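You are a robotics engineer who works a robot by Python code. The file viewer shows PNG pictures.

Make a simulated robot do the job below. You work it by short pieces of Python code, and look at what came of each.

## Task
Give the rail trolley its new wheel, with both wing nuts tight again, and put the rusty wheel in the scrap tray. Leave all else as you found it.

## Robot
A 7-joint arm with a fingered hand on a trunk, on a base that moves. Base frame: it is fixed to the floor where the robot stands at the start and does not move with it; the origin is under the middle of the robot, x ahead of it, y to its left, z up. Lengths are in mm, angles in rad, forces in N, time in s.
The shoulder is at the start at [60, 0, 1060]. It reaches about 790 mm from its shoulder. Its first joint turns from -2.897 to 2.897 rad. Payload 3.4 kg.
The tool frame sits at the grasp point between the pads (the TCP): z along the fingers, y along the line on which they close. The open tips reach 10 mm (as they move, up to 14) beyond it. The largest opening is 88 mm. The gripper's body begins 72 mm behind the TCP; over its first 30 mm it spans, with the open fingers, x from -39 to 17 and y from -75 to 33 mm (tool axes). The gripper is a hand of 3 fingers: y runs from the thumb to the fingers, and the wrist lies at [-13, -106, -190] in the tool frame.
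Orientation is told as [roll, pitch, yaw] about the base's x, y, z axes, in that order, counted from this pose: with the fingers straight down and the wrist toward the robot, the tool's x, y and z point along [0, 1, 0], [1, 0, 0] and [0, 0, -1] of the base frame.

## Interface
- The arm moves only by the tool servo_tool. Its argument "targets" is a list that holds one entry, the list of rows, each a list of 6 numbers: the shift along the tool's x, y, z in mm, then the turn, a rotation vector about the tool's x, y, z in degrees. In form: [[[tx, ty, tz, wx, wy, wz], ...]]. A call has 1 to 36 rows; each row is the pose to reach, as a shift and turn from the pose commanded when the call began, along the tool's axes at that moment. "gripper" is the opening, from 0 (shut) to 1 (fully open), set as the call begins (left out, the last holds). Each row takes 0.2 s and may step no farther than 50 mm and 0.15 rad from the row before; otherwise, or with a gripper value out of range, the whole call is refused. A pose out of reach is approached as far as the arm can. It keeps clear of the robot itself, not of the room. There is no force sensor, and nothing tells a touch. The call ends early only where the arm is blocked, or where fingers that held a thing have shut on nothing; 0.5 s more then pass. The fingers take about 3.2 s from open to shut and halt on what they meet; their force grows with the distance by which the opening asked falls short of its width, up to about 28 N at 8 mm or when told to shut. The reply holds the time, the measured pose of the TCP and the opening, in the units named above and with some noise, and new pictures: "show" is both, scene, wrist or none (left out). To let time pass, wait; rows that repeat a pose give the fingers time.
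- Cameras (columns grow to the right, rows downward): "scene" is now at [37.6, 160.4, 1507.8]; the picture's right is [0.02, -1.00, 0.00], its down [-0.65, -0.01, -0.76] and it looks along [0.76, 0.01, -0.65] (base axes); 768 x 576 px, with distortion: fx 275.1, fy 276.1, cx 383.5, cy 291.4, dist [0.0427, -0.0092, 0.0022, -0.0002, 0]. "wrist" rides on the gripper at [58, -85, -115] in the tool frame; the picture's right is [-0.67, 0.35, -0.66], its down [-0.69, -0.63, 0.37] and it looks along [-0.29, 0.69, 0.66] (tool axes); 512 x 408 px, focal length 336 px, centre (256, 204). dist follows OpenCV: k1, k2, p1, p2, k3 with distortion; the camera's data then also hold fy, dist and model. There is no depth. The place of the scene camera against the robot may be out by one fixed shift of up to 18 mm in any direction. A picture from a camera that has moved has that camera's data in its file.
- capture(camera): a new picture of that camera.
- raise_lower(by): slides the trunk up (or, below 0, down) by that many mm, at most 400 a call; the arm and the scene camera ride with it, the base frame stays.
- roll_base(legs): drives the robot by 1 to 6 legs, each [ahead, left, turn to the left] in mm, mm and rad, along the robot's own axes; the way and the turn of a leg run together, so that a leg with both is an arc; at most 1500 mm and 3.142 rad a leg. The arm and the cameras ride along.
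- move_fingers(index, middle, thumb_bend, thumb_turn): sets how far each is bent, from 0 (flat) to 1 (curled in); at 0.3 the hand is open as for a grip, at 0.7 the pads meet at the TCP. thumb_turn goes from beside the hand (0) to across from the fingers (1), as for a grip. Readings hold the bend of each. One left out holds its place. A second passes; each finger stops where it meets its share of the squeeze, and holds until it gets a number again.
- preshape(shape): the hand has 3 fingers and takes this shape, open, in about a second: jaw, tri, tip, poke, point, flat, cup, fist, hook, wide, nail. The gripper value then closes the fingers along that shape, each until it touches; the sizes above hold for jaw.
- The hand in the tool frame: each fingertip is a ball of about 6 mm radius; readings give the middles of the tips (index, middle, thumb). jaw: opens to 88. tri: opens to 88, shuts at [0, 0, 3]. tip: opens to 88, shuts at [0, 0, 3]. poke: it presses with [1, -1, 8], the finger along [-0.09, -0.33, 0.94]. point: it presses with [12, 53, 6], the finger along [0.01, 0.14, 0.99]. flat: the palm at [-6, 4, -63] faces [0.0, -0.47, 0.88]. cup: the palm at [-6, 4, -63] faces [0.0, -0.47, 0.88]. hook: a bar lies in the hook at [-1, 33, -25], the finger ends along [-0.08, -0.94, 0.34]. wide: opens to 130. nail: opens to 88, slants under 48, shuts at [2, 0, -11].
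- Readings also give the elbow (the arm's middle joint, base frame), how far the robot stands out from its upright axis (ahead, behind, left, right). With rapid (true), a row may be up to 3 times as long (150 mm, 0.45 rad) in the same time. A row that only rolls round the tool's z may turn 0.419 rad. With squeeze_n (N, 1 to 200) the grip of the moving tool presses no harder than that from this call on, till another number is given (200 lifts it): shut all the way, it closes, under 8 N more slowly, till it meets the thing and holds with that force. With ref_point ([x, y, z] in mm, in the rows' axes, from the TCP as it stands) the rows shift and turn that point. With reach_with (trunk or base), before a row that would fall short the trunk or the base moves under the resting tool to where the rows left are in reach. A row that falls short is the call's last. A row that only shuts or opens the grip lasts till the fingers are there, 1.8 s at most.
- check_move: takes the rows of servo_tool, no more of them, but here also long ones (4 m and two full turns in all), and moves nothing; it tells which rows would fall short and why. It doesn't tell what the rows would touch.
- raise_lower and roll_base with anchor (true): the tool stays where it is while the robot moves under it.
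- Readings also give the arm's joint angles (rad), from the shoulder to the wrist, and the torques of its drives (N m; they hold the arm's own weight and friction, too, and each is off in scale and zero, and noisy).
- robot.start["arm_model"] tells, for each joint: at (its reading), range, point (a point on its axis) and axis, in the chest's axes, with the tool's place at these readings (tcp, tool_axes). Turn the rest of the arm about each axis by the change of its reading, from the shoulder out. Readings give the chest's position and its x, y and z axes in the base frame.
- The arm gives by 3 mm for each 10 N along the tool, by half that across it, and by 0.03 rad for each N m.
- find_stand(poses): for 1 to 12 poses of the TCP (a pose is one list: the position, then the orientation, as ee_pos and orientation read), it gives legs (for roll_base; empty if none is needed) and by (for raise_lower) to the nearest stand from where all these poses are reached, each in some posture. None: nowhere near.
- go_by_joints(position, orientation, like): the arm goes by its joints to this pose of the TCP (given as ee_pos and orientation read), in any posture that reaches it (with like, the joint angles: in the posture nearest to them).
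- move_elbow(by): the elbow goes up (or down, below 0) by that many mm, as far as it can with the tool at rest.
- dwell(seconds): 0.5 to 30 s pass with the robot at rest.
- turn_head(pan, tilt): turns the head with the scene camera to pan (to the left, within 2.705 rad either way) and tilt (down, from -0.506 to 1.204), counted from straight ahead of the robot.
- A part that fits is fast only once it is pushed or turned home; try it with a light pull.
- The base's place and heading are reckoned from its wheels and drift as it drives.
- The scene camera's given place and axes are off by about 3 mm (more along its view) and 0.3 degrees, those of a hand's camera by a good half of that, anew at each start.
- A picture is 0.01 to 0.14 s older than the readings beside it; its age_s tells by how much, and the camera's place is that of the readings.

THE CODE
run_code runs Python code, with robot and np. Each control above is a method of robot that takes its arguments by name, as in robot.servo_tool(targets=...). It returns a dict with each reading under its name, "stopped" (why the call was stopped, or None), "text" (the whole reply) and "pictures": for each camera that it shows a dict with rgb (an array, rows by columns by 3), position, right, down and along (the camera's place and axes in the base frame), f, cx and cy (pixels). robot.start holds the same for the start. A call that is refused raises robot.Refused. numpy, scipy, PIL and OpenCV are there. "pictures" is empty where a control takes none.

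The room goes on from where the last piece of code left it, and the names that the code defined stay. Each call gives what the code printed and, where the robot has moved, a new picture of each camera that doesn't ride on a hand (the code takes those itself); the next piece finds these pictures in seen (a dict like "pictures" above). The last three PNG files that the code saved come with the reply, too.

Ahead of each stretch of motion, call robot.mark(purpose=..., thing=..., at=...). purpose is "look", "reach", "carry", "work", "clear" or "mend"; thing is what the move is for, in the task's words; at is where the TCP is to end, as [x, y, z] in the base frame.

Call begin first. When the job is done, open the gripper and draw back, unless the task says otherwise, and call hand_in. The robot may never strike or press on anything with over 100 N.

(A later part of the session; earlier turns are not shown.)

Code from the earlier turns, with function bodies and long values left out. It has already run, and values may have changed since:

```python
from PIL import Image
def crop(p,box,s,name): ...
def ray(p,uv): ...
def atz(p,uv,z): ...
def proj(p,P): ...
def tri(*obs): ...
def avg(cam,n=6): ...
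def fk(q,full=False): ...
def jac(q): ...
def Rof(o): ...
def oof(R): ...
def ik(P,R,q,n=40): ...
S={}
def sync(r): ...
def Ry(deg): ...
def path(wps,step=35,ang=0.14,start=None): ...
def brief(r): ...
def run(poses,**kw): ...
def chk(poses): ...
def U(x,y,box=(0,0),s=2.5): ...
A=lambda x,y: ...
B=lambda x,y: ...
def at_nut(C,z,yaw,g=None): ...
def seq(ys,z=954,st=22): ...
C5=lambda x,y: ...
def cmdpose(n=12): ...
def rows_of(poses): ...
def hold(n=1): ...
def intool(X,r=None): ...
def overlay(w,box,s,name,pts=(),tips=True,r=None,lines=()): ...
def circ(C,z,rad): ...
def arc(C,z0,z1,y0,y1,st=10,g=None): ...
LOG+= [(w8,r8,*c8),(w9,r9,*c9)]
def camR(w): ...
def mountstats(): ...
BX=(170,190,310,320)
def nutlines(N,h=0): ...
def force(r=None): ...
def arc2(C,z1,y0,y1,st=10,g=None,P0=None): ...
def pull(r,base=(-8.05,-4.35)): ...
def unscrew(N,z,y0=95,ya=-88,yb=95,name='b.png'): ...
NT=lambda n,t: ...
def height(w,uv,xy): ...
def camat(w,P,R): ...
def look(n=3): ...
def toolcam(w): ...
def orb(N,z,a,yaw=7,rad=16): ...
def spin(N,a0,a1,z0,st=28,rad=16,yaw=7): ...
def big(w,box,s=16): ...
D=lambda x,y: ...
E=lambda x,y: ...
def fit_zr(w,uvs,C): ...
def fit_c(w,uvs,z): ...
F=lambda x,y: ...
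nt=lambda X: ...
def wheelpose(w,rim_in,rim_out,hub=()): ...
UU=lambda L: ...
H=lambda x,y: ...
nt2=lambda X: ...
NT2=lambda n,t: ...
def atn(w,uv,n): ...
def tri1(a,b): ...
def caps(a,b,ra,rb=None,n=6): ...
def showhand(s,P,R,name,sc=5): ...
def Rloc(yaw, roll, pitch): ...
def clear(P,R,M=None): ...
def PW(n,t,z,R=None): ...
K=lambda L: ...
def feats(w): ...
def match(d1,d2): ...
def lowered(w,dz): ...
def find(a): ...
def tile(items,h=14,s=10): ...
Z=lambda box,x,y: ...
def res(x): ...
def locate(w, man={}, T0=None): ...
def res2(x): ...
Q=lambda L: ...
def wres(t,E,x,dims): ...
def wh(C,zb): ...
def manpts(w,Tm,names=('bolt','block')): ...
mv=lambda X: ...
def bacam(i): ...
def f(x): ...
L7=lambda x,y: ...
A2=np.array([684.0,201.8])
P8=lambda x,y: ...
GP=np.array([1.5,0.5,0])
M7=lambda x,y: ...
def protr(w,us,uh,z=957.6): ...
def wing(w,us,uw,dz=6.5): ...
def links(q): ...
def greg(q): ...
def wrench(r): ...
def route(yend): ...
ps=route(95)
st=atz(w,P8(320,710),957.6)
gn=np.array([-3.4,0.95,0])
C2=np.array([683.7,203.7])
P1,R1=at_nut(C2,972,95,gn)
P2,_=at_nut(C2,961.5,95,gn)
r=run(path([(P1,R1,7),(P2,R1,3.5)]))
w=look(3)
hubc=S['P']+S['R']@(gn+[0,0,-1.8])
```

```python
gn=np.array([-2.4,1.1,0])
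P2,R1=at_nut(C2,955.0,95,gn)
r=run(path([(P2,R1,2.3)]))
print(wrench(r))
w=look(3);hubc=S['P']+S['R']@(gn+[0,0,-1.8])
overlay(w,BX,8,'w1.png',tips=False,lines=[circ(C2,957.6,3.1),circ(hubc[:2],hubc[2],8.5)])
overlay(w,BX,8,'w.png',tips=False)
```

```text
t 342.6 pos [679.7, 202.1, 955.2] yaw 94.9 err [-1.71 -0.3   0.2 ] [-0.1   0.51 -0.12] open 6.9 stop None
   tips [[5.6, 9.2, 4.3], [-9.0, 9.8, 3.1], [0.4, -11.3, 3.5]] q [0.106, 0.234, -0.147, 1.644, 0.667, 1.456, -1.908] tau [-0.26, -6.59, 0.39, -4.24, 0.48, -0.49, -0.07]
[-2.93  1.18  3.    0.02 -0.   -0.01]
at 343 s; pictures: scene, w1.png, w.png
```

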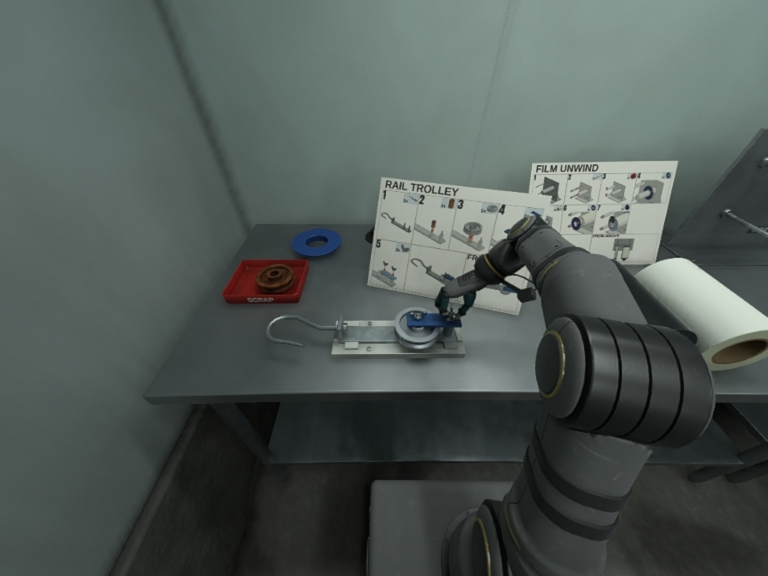

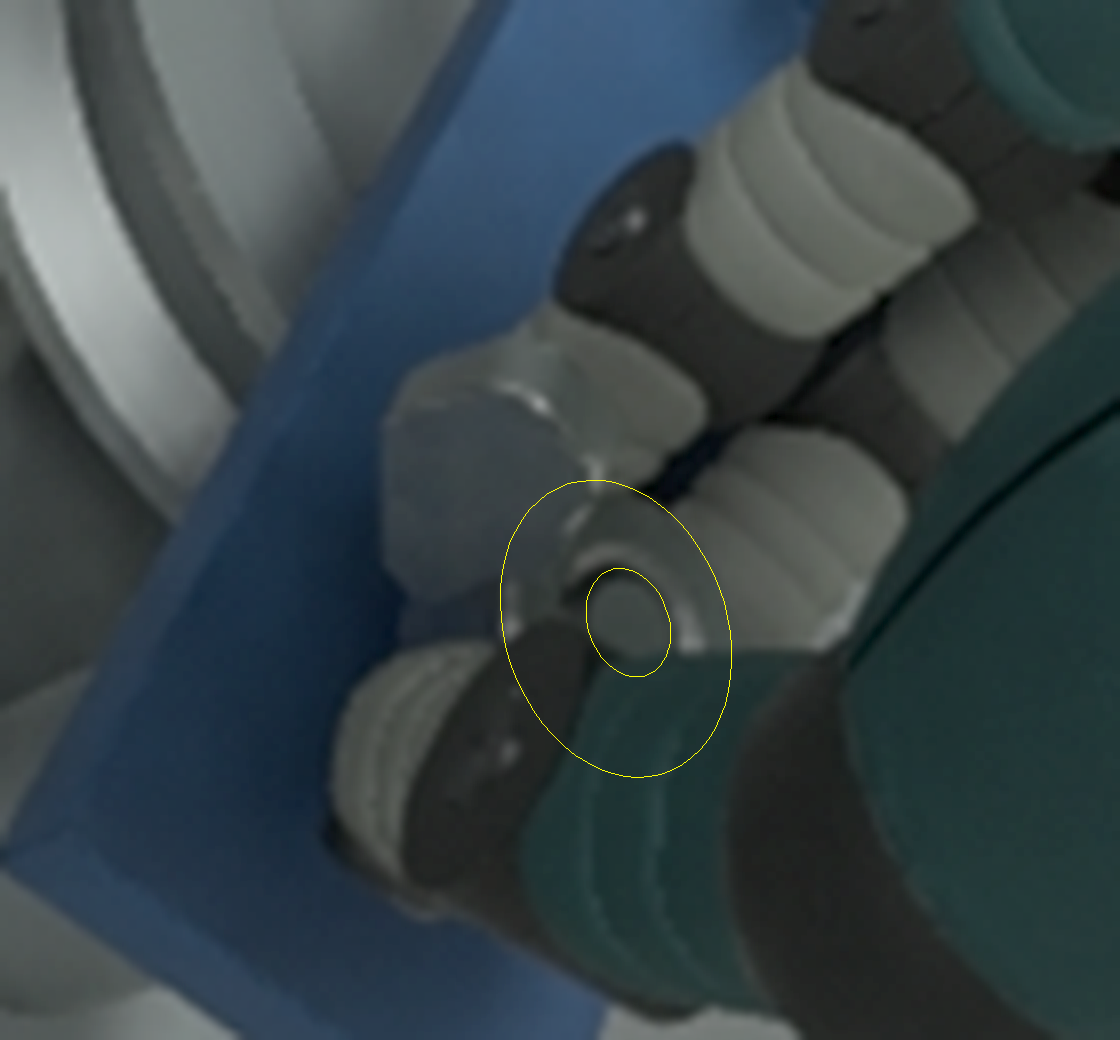

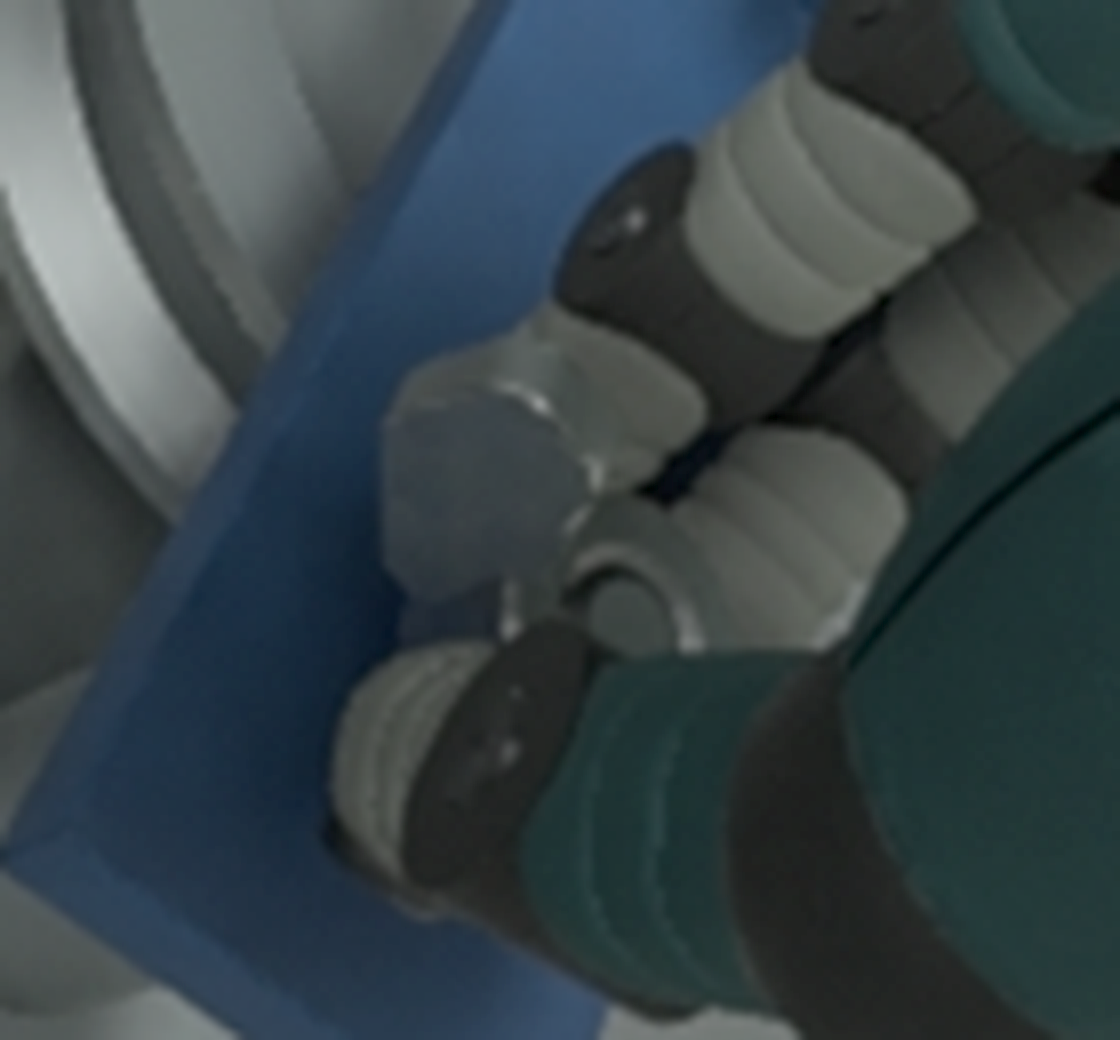

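```python
gn=np.array([-3.0,0.8,0])
print(wing(w,(628,622),(530,372),dz=11.7))
ps=arc2(A2+[-0.2,0.4],954.6,95,-88,10,gn);print(len(ps));chk(ps)
robot.mark(purpose='work',thing='right wing nut',at=[float(x) for x in ps[-1][0]])
r=run(ps)
print(wrench(r))
w=look(3)
overlay(w,BX,8,'w.png',tips=False,lines=[circ(A2,957.6,3.1)])
```

```text
(np.float64(-170.1), np.float64(17.7))
19
every row is in reach
fingertips at the last pose, as now bent (base frame): [[693.0, 194.0, 950.0], [678.0, 193.0, 951.0], [687.0, 214.0, 951.0]]
t 347.0 pos [686.4, 204.3, 955.1] yaw -87.9 err [-0.37  1.2   0.5 ] [-0.46  0.04  0.11] open 7.3 stop None
   tips [[4.8, 9.1, 2.3], [-9.9, 11.6, 2.6], [0.4, -11.3, 3.5]] q [0.323, 0.319, 0.752, 1.627, -0.761, 1.663, 2.196] tau [0.34, -6.21, 0.3, -4.61, -0.88, -0.1, 0.17]
[ 2.84  1.44  1.11 -0.01 -0.01  0.06]
at 347 s; pictures: scene, w.png
```

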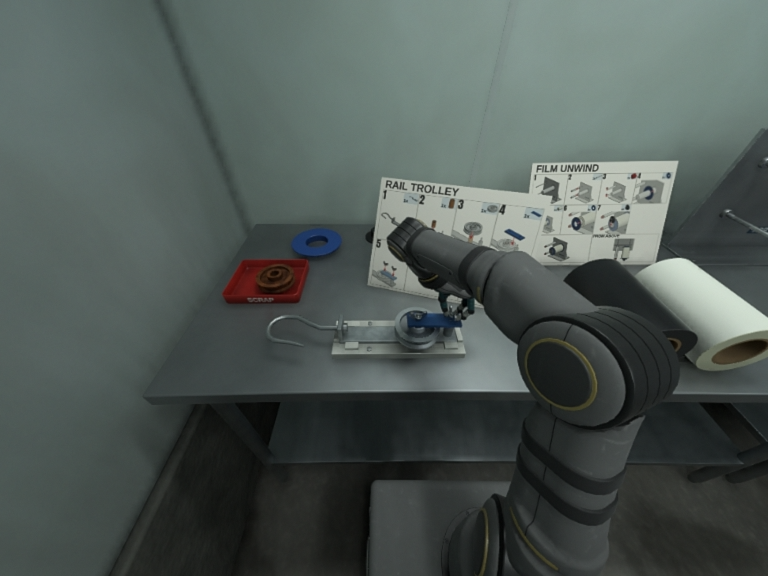

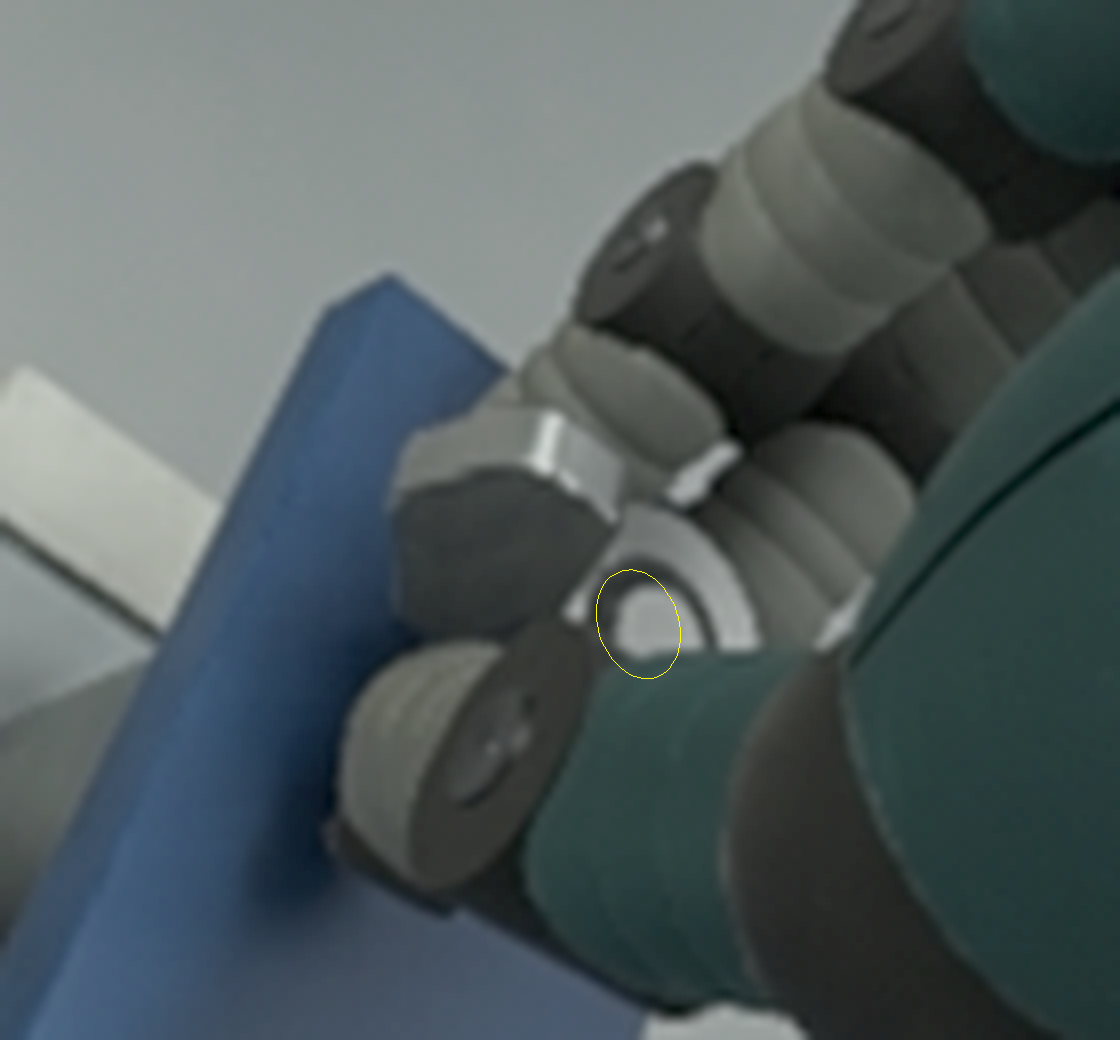

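```python
print(wing(w,(656,637),(545,442),dz=11.2))
robot.mark(purpose='clear',thing='right wing nut',at=[float(S['P'][0]),float(S['P'][1]),985])
P=S['P'].copy();P[2]=985
r=run(hold(1)+path([(P,Ry(-80),12)]),gripper=0.33)
r=robot.preshape(shape='poke');S['r']=r;print(r['fingertips'],r['ee_pos'])
w=look(3)
overlay(w,(140,220,280,350),8,'w.png',tips=False,lines=[circ(A2,957.6,3.1)])
```

```text
(np.float64(16.5), np.float64(17.4))
t 349.4 pos [686.1, 204.0, 982.5] yaw -79.8 err [-0.67  0.9  -2.5 ] [-0.37  0.46  0.24] open 27.3 stop None
   tips [[5.5, 21.0, 3.0], [-8.9, 20.0, 2.2], [0.6, -20.8, 3.1]] q [0.353, 0.232, 0.766, 1.625, -0.752, 1.632, 2.016] tau [0.31, -6.65, 1.18, -4.39, -0.43, 0.06, 0.01]
[[1.6, 6.3, 3.8], [-6.5, -2.6, -36.1], [8.5, 1.5, -31.6]] [686.1, 204.0, 982.5]
at 351 s; pictures: scene, w.png
```

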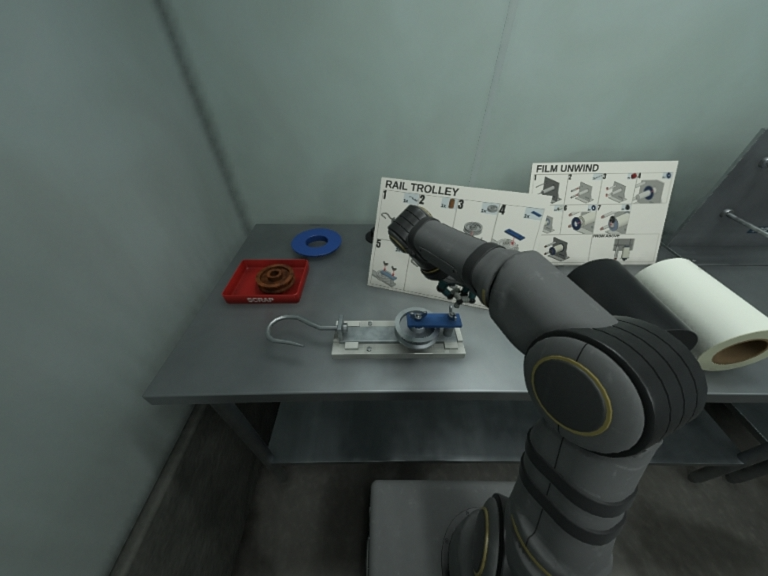

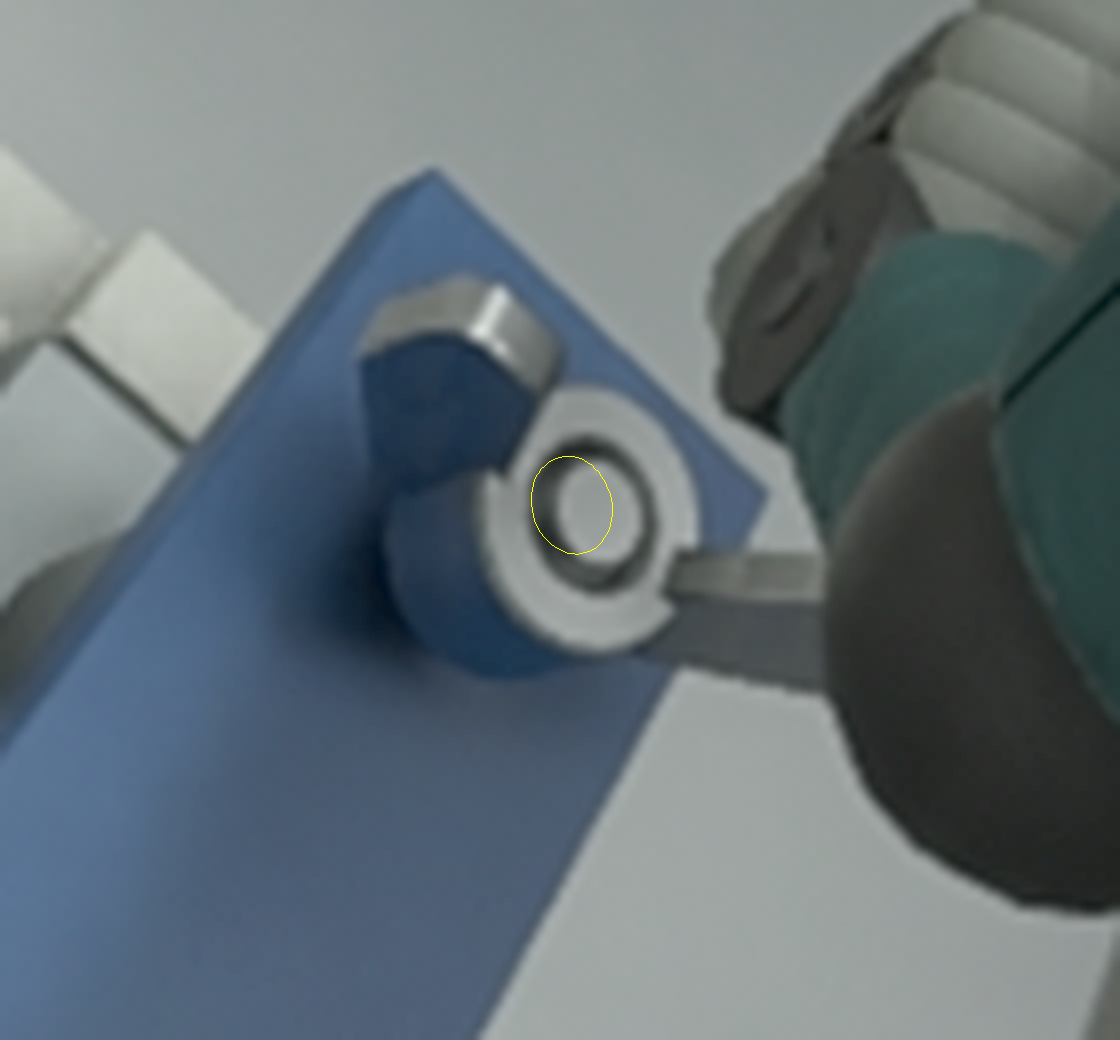

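```python
rr=robot.capture(camera='wrist');print(rr['text'][:400])
wa=camat(w['raw'],S['P']+[-0.6,0.9,-2.5],S['R'])
for ww in (w,wa,w['raw']):
    c=atz(ww,E(598,512),957.6);X=atz(ww,E(490,310),968.8);print(c,np.degrees(np.arctan2(*(X-c)[1::-1])),np.linalg.norm((X-c)[:2]),protr(ww,E(598,512),E(592,515)))
print(GP)
for i,L in enumerate(LOG):
    if L[1].get('shape')=='poke': print(i,L[1]['time_s'],L[1]['fingertips'][0],L[2],np.array(L[1]['ee_pos'])-L[2])
```

```text
taken
[682.31 200.66 957.6 ] 14.521218308051836 17.38182477354688 (np.float64(0.7), array([-0.03, -0.09]))
[682.53 203.24 957.6 ] 14.92456180626017 17.15589719458922 (np.float64(0.69), array([-0.03, -0.09]))
[683.42 200.16 957.6 ] 15.31382295685801 17.537925860348697 (np.float64(0.69), array([-0.03, -0.09]))
[1.5 0.5 0. ]
19 115.8 [1.6, 1.0, 3.3] [674.88 254.81 980.  ] [-0.88 -1.41  0.  ]
20 118.5 [1.3, 0.3, 3.7] [697.39 251.05 960.  ] [-1.79 -0.95  0.8 ]
21 122.3 [4.3, -9.2, -1.1] [698.09 251.25 961.25] [-2.89 -0.45 -0.65]
22 122.3 [4.3, -9.2, -1.1] [698.09 251.25 961.25] [-2.89 -0.45 -0.65]
23 128.2 [3.6, -6.8, -0.6] [673.86 258.2  963.39] [ 0.04  0.9  -0.39]
24 128.2 [3.6, -6.8, -0.6] [673.86 258.2  963.39] [ 0.04  0.9  -0.39]
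25 132.0 [2.2, -0.9, 2.1] [677.45 257.63 963.14] [0.25 1.37 0.26]
72 286.8 [0.9, 5.3, 4.3] [673.68 277.03 985.  ] [ 1.52  1.97 -0.9 ]
73 293.3 [1.9, -4.3, 1.1] [680.23 287.7  957.15] [-2.03  1.   -0.25]
74 298.8 [0.9, 3.2, 2.7] [663.36 260.07 955.33] [0.44 0.13 0.07]
94 351.0 [1.6, 6.3, 3.8] [686.77 203.1  985.  ] [-0.67  0.9  -2.5 ]
at 351 s; pictures: none, as the robot has not moved
```

```python
C2=np.array([683.0,202.5])
def spin2(N,a0,a1,y0,y1,st=22,rad=17):
    n=int(np.ceil(abs(a1-a0)/st))
    return [orb(N,max(955,958.5+1.25*(a-75)/360),a,y,rad) for a,y in zip(np.linspace(a0,a1,n+1)[1:],np.linspace(y0,y1,n+1)[1:])]
Pa,Ra=orb(C2,978,75,-80,17);Pb,_=orb(C2,958.5,75,-80,17)
ps=path([(Pa,Ra,12),(Pb,Ra,7)])+spin2(C2,75,-585,-80,0)
print(len(ps));chk(ps)
robot.mark(purpose='work',thing='right wing nut',at=[float(x) for x in ps[-1][0]])
r=run(ps)
print(wrench(r))
w=look(3)
overlay(w,(150,180,310,330),7,'w.png',tips=True,lines=[circ(C2,957.6,3.1)])
```

```text
35
every row is in reach
fingertips at the last pose, as now bent (base frame): [[676.0, 214.0, 952.0], [667.0, 206.0, 992.0], [671.0, 222.0, 988.0]]
t 358.7 pos [669.6, 213.9, 956.6] yaw -0.1 err [-0.88  0.88  0.39] [-0.11  0.06 -0.06] open 0.0 stop None
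   tips [[3.7, -9.8, -1.7], [-7.6, -3.0, -39.7], [5.1, -2.8, -34.1]] q [0.265, -0.291, 0.319, 2.19, -0.068, 0.597, 0.257] tau [0.15, -2.29, -0.9, -4.43, -0.03, -0.41, -0.02]
[-0.52  0.95  1.78  0.01  0.05 -0.05]
at 359 s; pictures: scene, w.png
```

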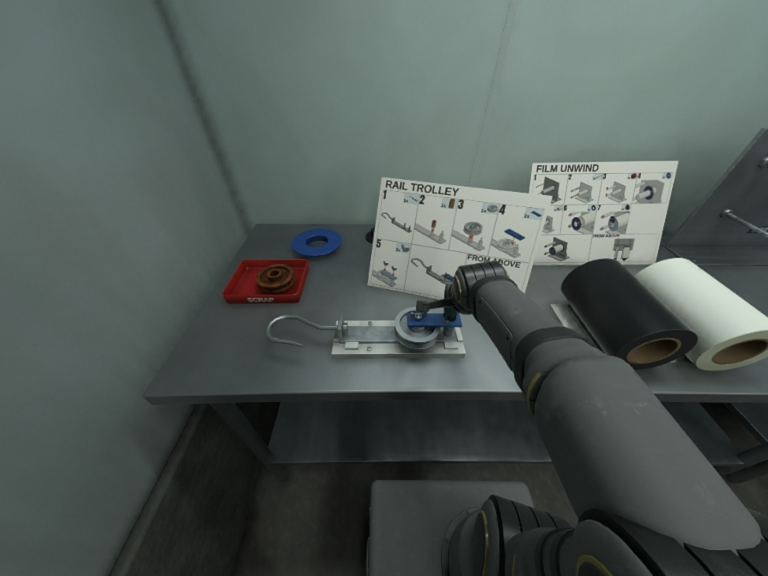

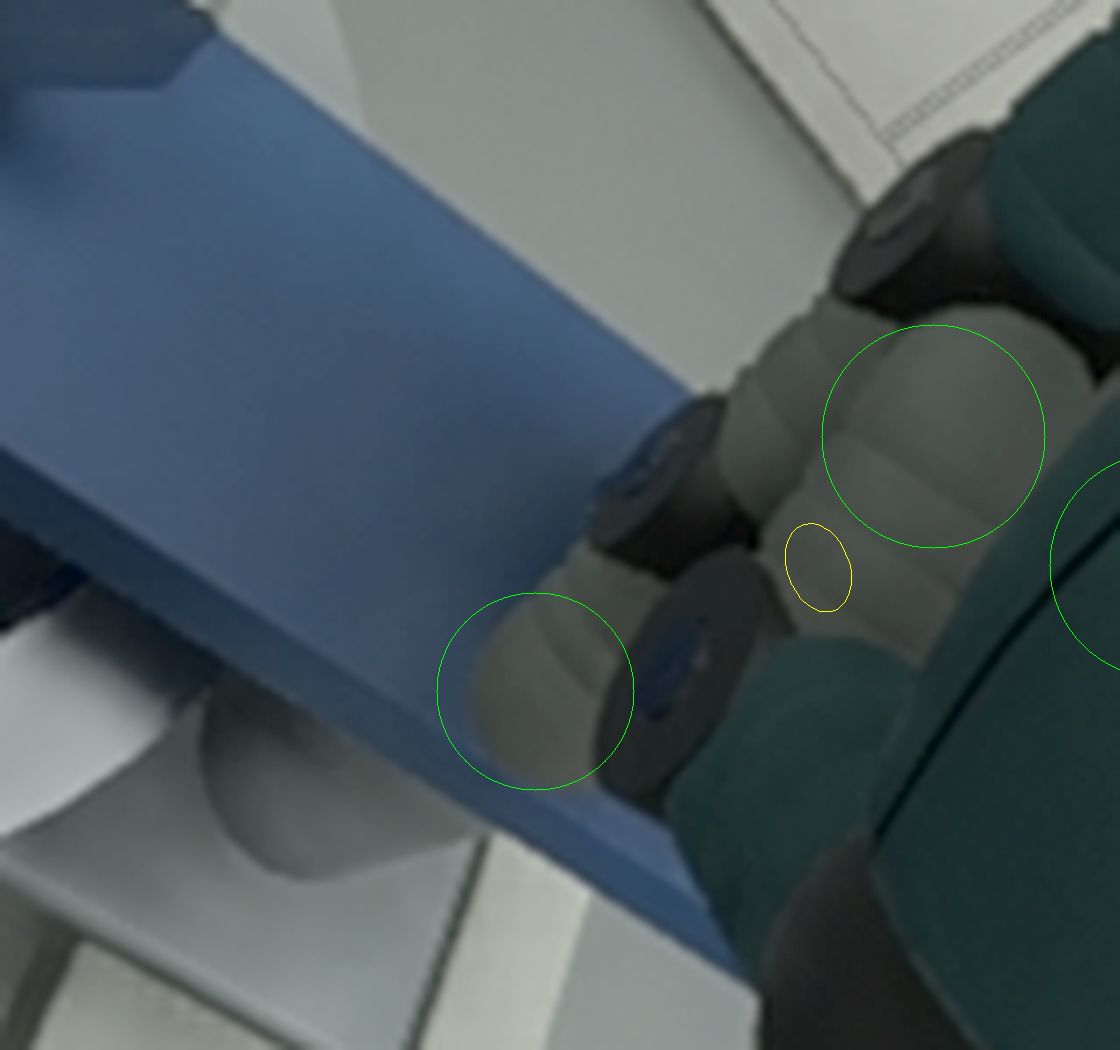

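```python
def wl(C,a,zt):
    d=np.array([np.cos(np.radians(a)),np.sin(np.radians(a))])
    return np.array([np.r_[C+d*rr,zt+dz] for rr,dz in [(7,-12),(10,-4),(15,0),(18,-1),(22,-8),(15,-17),(9,-18)]])
overlay(w,(150,180,310,330),7,'w.png',tips=False,lines=[wl(C2,a,967) for a in (90,120,150,180)])
sc=avg('scene');overlay(sc,(400,280,490,360),12,'s.png',tips=False)
```

```text
at 359 s; pictures: w.png, s.png
```

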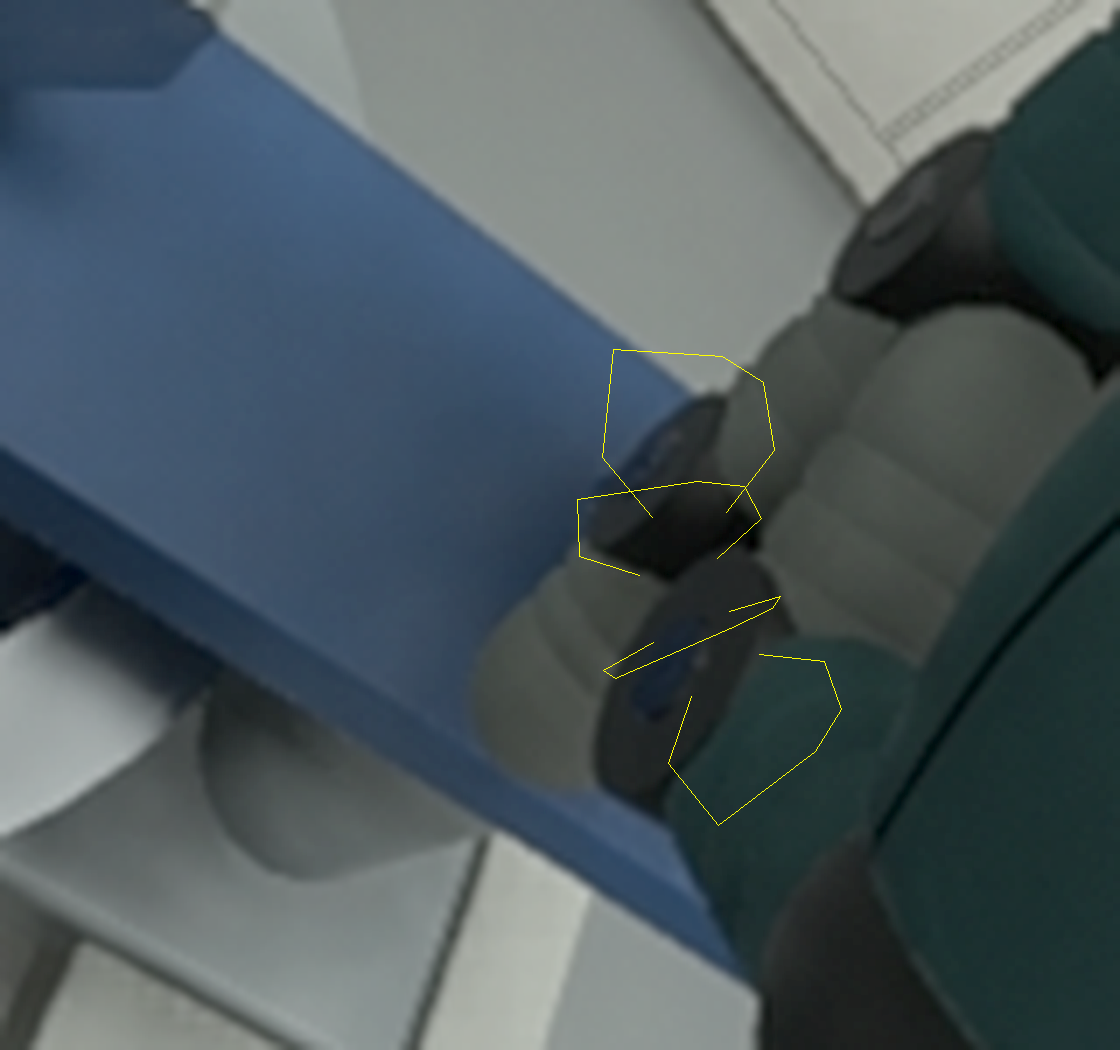

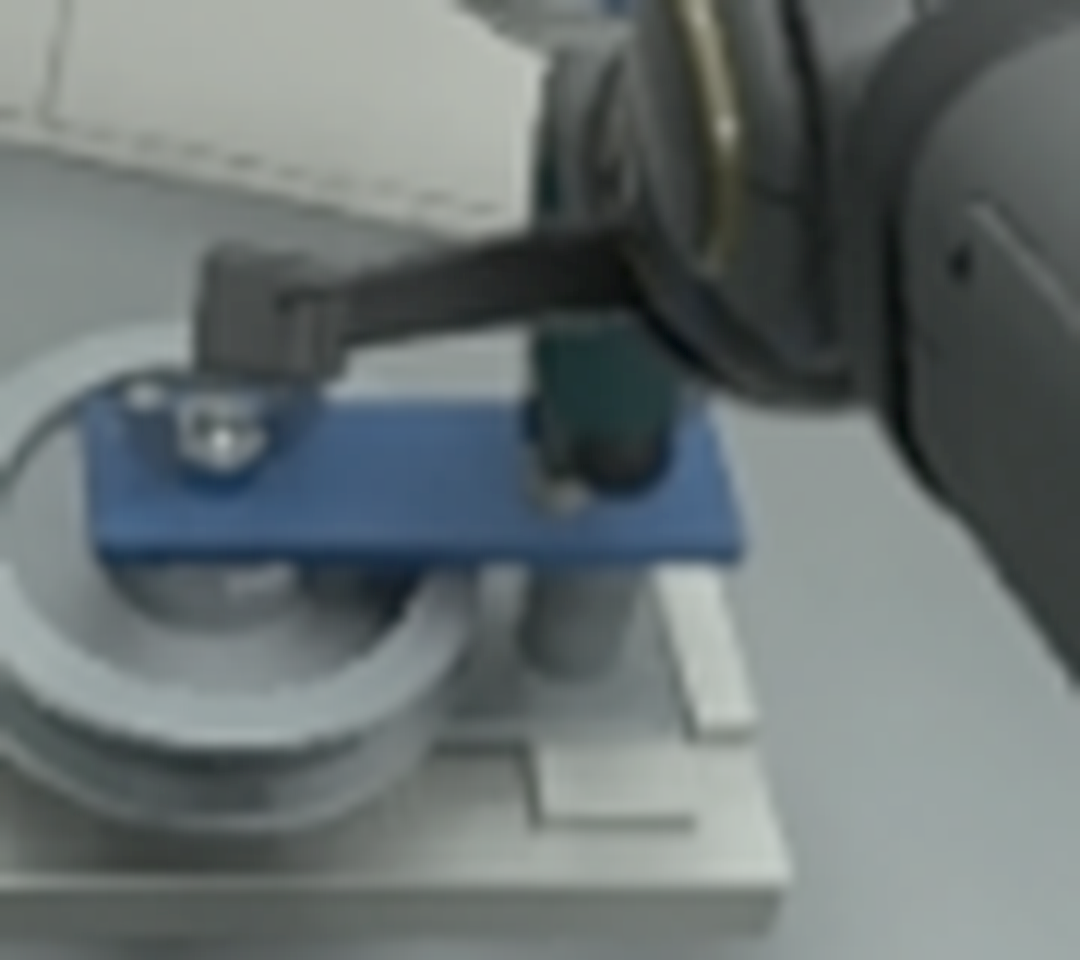

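```python
w=look(8)
bx=(205,215,275,300)
im=Image.fromarray(w['rgb']).crop(bx);im=np.array(im.resize((im.width*12,im.height*12),Image.BICUBIC)).astype(float)
im=np.clip((im/80)**0.7*255,0,255).astype(np.uint8);Image.fromarray(im).save('w.png')
print([ (a,((proj(w,wl(C2,a,967)[4:6])+.5-bx[:2])*12).round().tolist()) for a in (90,100,110,120,130)])
```

```text
[(90, [[390.0, 179.0], [372.0, 364.0]]), (100, [[357.0, 254.0], [350.0, 414.0]]), (110, [[337.0, 340.0], [337.0, 471.0]]), (120, [[329.0, 435.0], [332.0, 533.0]]), (130, [[337.0, 537.0], [337.0, 598.0]])]
at 359 s; pictures: w.png
```

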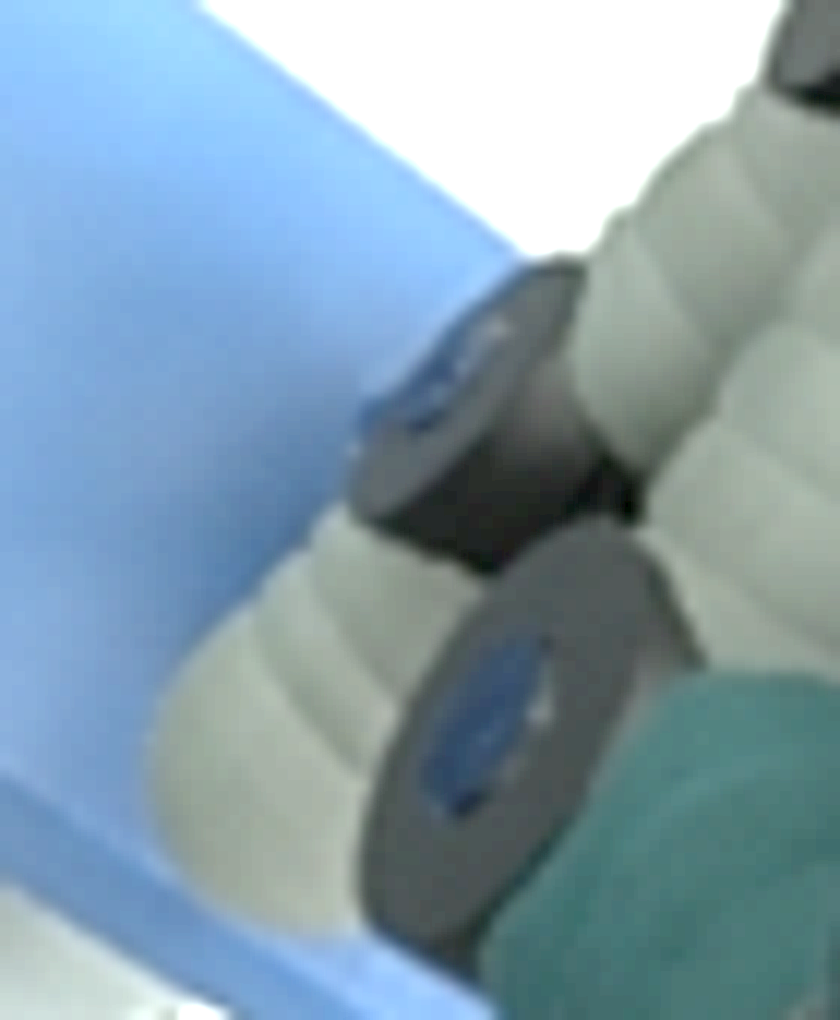

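```python
def spin3(N,a0,a1,y0,y1,st=21):
    n=int(np.ceil(abs(a1-a0)/st))
    return [orb(N,max(955,958.2+1.25*(a-75)/360),a,y,16.8-2.8*max(0,np.cos(np.radians(a-y-125)))) for a,y in zip(np.linspace(a0,a1,n+1)[1:],np.linspace(y0,y1,n+1)[1:])]
ps=spin3(C2,-585,-1215,0,80);print(len(ps));chk(ps)
robot.mark(purpose='work',thing='right wing nut',at=[float(x) for x in ps[-1][0]])
r=run(ps)
print(wrench(r))
w=look(3)
overlay(w,(150,180,310,330),7,'w.png',tips=True,lines=[circ(C2,957.6,3.1)])
sc=avg('scene');overlay(sc,(400,280,490,360),12,'s.png',tips=False)
```

```text
30
every row is in reach
fingertips at the last pose, as now bent (base frame): [[668.0, 183.0, 957.0], [682.0, 187.0, 995.0], [669.0, 190.0, 989.0]]
t 365.4 pos [675.9, 192.4, 955.3] yaw 80.3 err [1.53 0.67 0.3 ] [0.08 0.1  0.33] open 0.0 stop None
   tips [[4.8, -8.5, -1.7], [-7.6, -3.0, -39.7], [6.1, -2.2, -34.4]] q [0.119, 0.11, -0.173, 1.796, 0.695, 1.299, -1.763] tau [-0.36, -5.44, 0.57, -2.99, 0.05, 0.69, 0.04]
[ 2.84  0.24  2.73  0.01 -0.   -0.08]
at 365 s; pictures: scene, w.png, s.png
```

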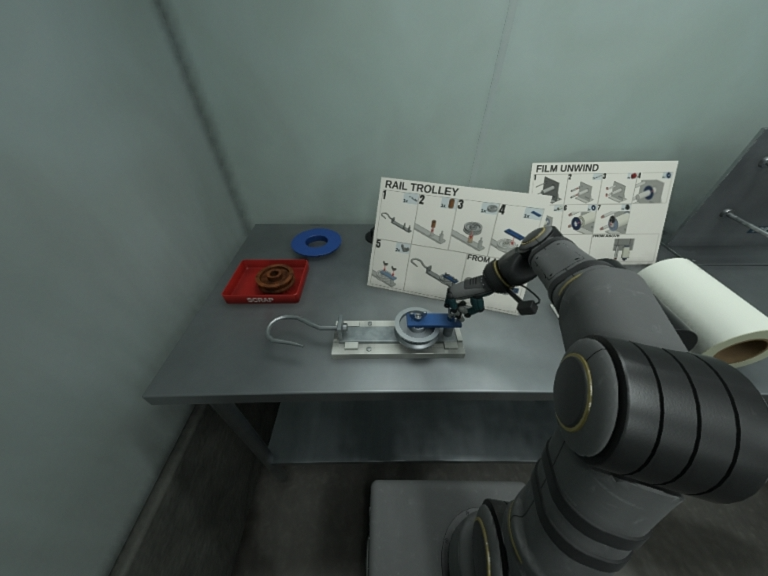

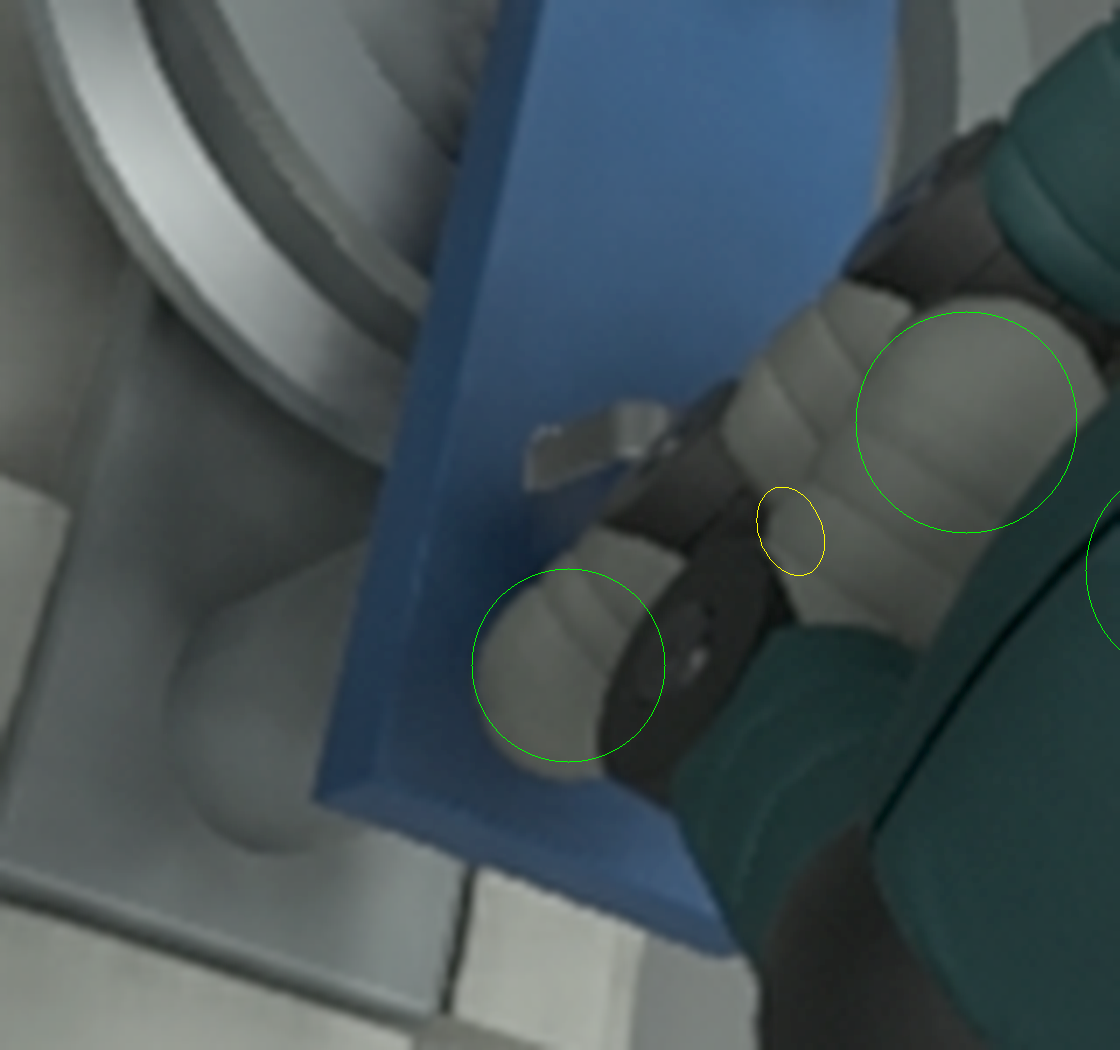

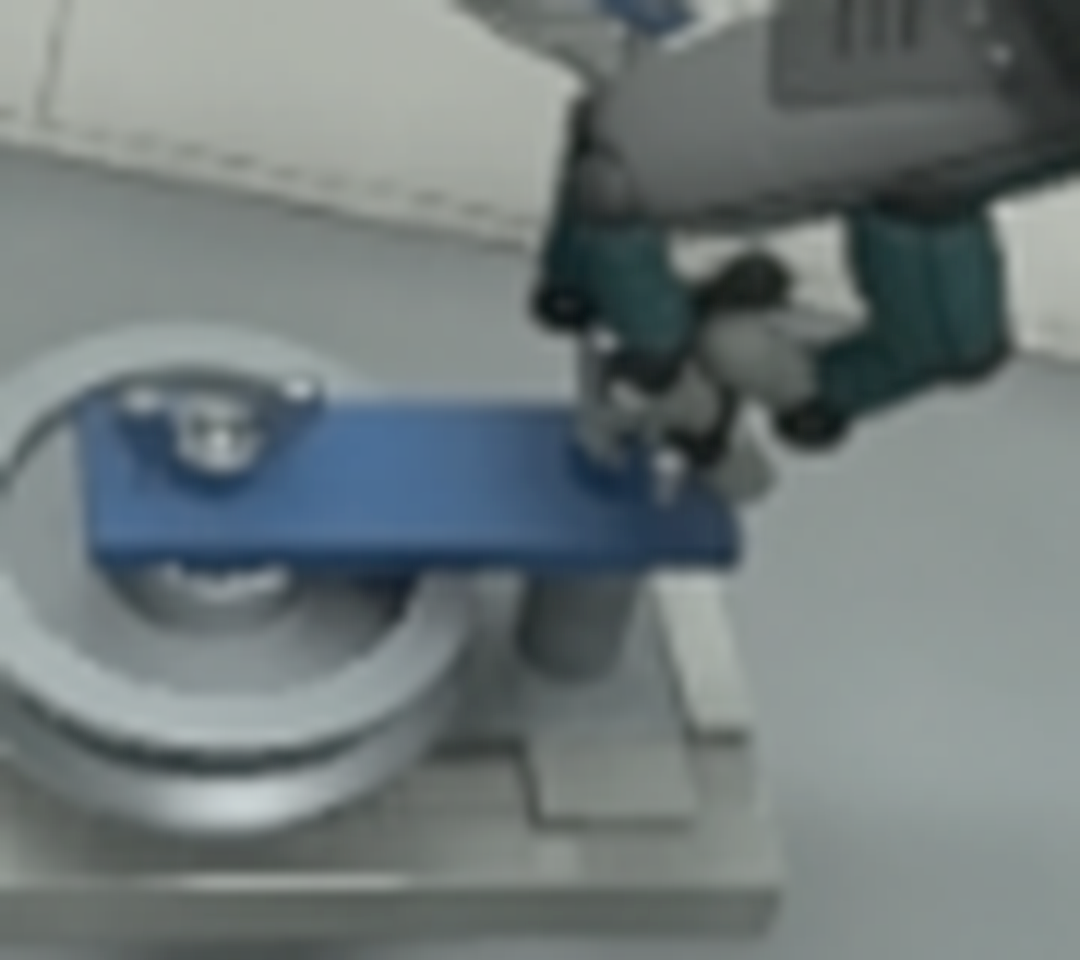

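```python
X=atz(w,M7(632,428),963.9);print(X,np.degrees(np.arctan2(*(X[:2]-C2-[-1.5,0.3])[::-1])))
P1=S['P']+S['R']@[0,-3,-9]
P2,R2=at_nut(C2+[-5,-7],979,88);P3,R3=at_nut(C2,990,96)
robot.mark(purpose='clear',thing='right wing nut',at=[float(x) for x in P3])
r=run(path([(P1,S['R'],12),(P2,R2,18),(P3,R3,15)]))
r=robot.preshape(shape='jaw');S['r']=r;print(r['fingertips'],r['ee_pos'])
w=look(5)
overlay(w,(140,220,280,350),8,'w.png',tips=False)
```

```text
[664.91 197.19 963.9 ] -161.31714026932386
t 366.7 pos [680.9, 201.6, 988.5] yaw 95.9 err [-0.81 -0.76 -1.5 ] [-0.12  0.05 -0.09] open 0.0 stop None
   tips [[1.8, 0.3, 2.5], [-7.6, -3.0, -39.7], [5.2, -2.5, -33.5]] q [0.115, 0.218, -0.141, 1.552, 0.658, 1.543, -1.862] tau [0.24, -7.05, 0.04, -4.6, 0.44, 0.21, 0.03]
[[4.3, 47.2, 3.4], [-9.0, 44.6, 4.0], [-0.6, -47.3, 2.1]] [681.1, 201.5, 988.5]
at 368 s; pictures: scene, w.png
```

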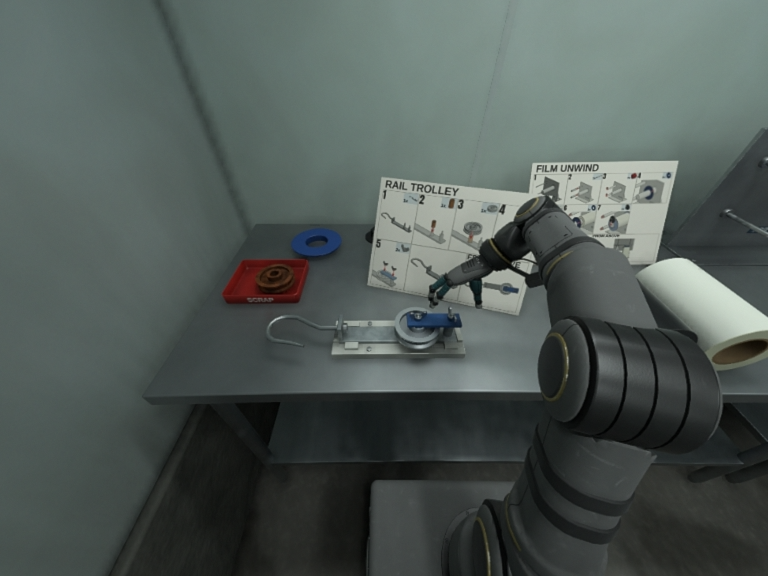

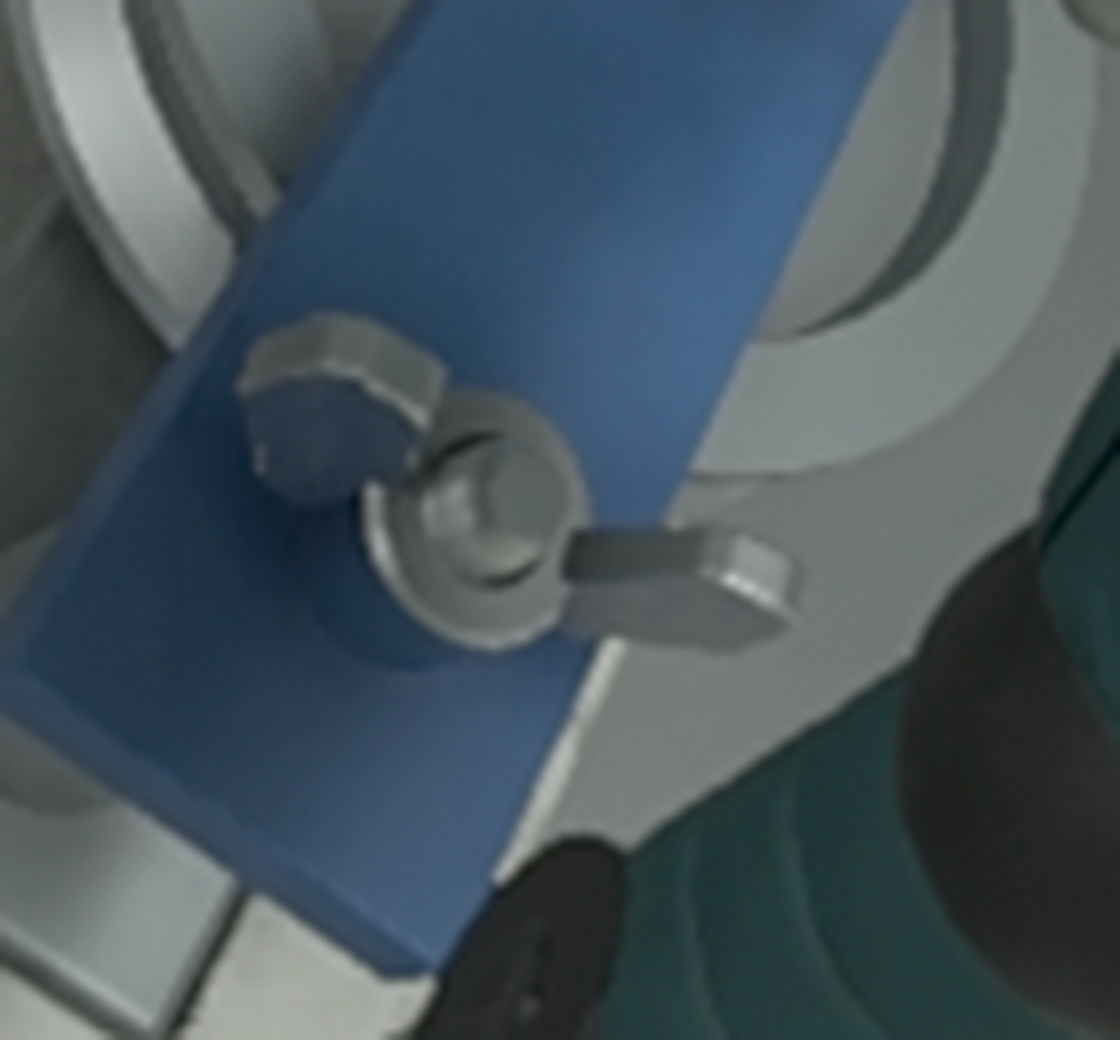

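```python
wa=camat(w['raw'],S['P']+[-0.7,-0.8,-1.5],S['R'])
for ww in (w,wa):
    c=atz(ww,E(526,501),957.6);X=atz(ww,E(335,340),964.2);Y=atz(ww,E(750,560),964.2)
    print(c,np.degrees(np.arctan2(*(X-Y)[1::-1])),(X+Y)/2,protr(ww,E(526,501),E(484,514)))
overlay(wa,(140,220,280,350),8,'w.png',tips=False,lines=[circ(c[:2],957.6,3.1),circ(c[:2],952.5,8.6),circ(c[:2],952.5,4.8),circ(c[:2],942.5,8.6)])
```

```text
[683.65 204.35 957.6 ] -160.29455923298568 [680.94 203.84 964.2 ] (np.float64(4.9), array([0.13, 0.33]))
[682.44 202.62 957.6 ] -160.29455923298573 [679.73 202.07 964.2 ] (np.float64(4.85), array([0.13, 0.33]))
at 368 s; pictures: w.png
```

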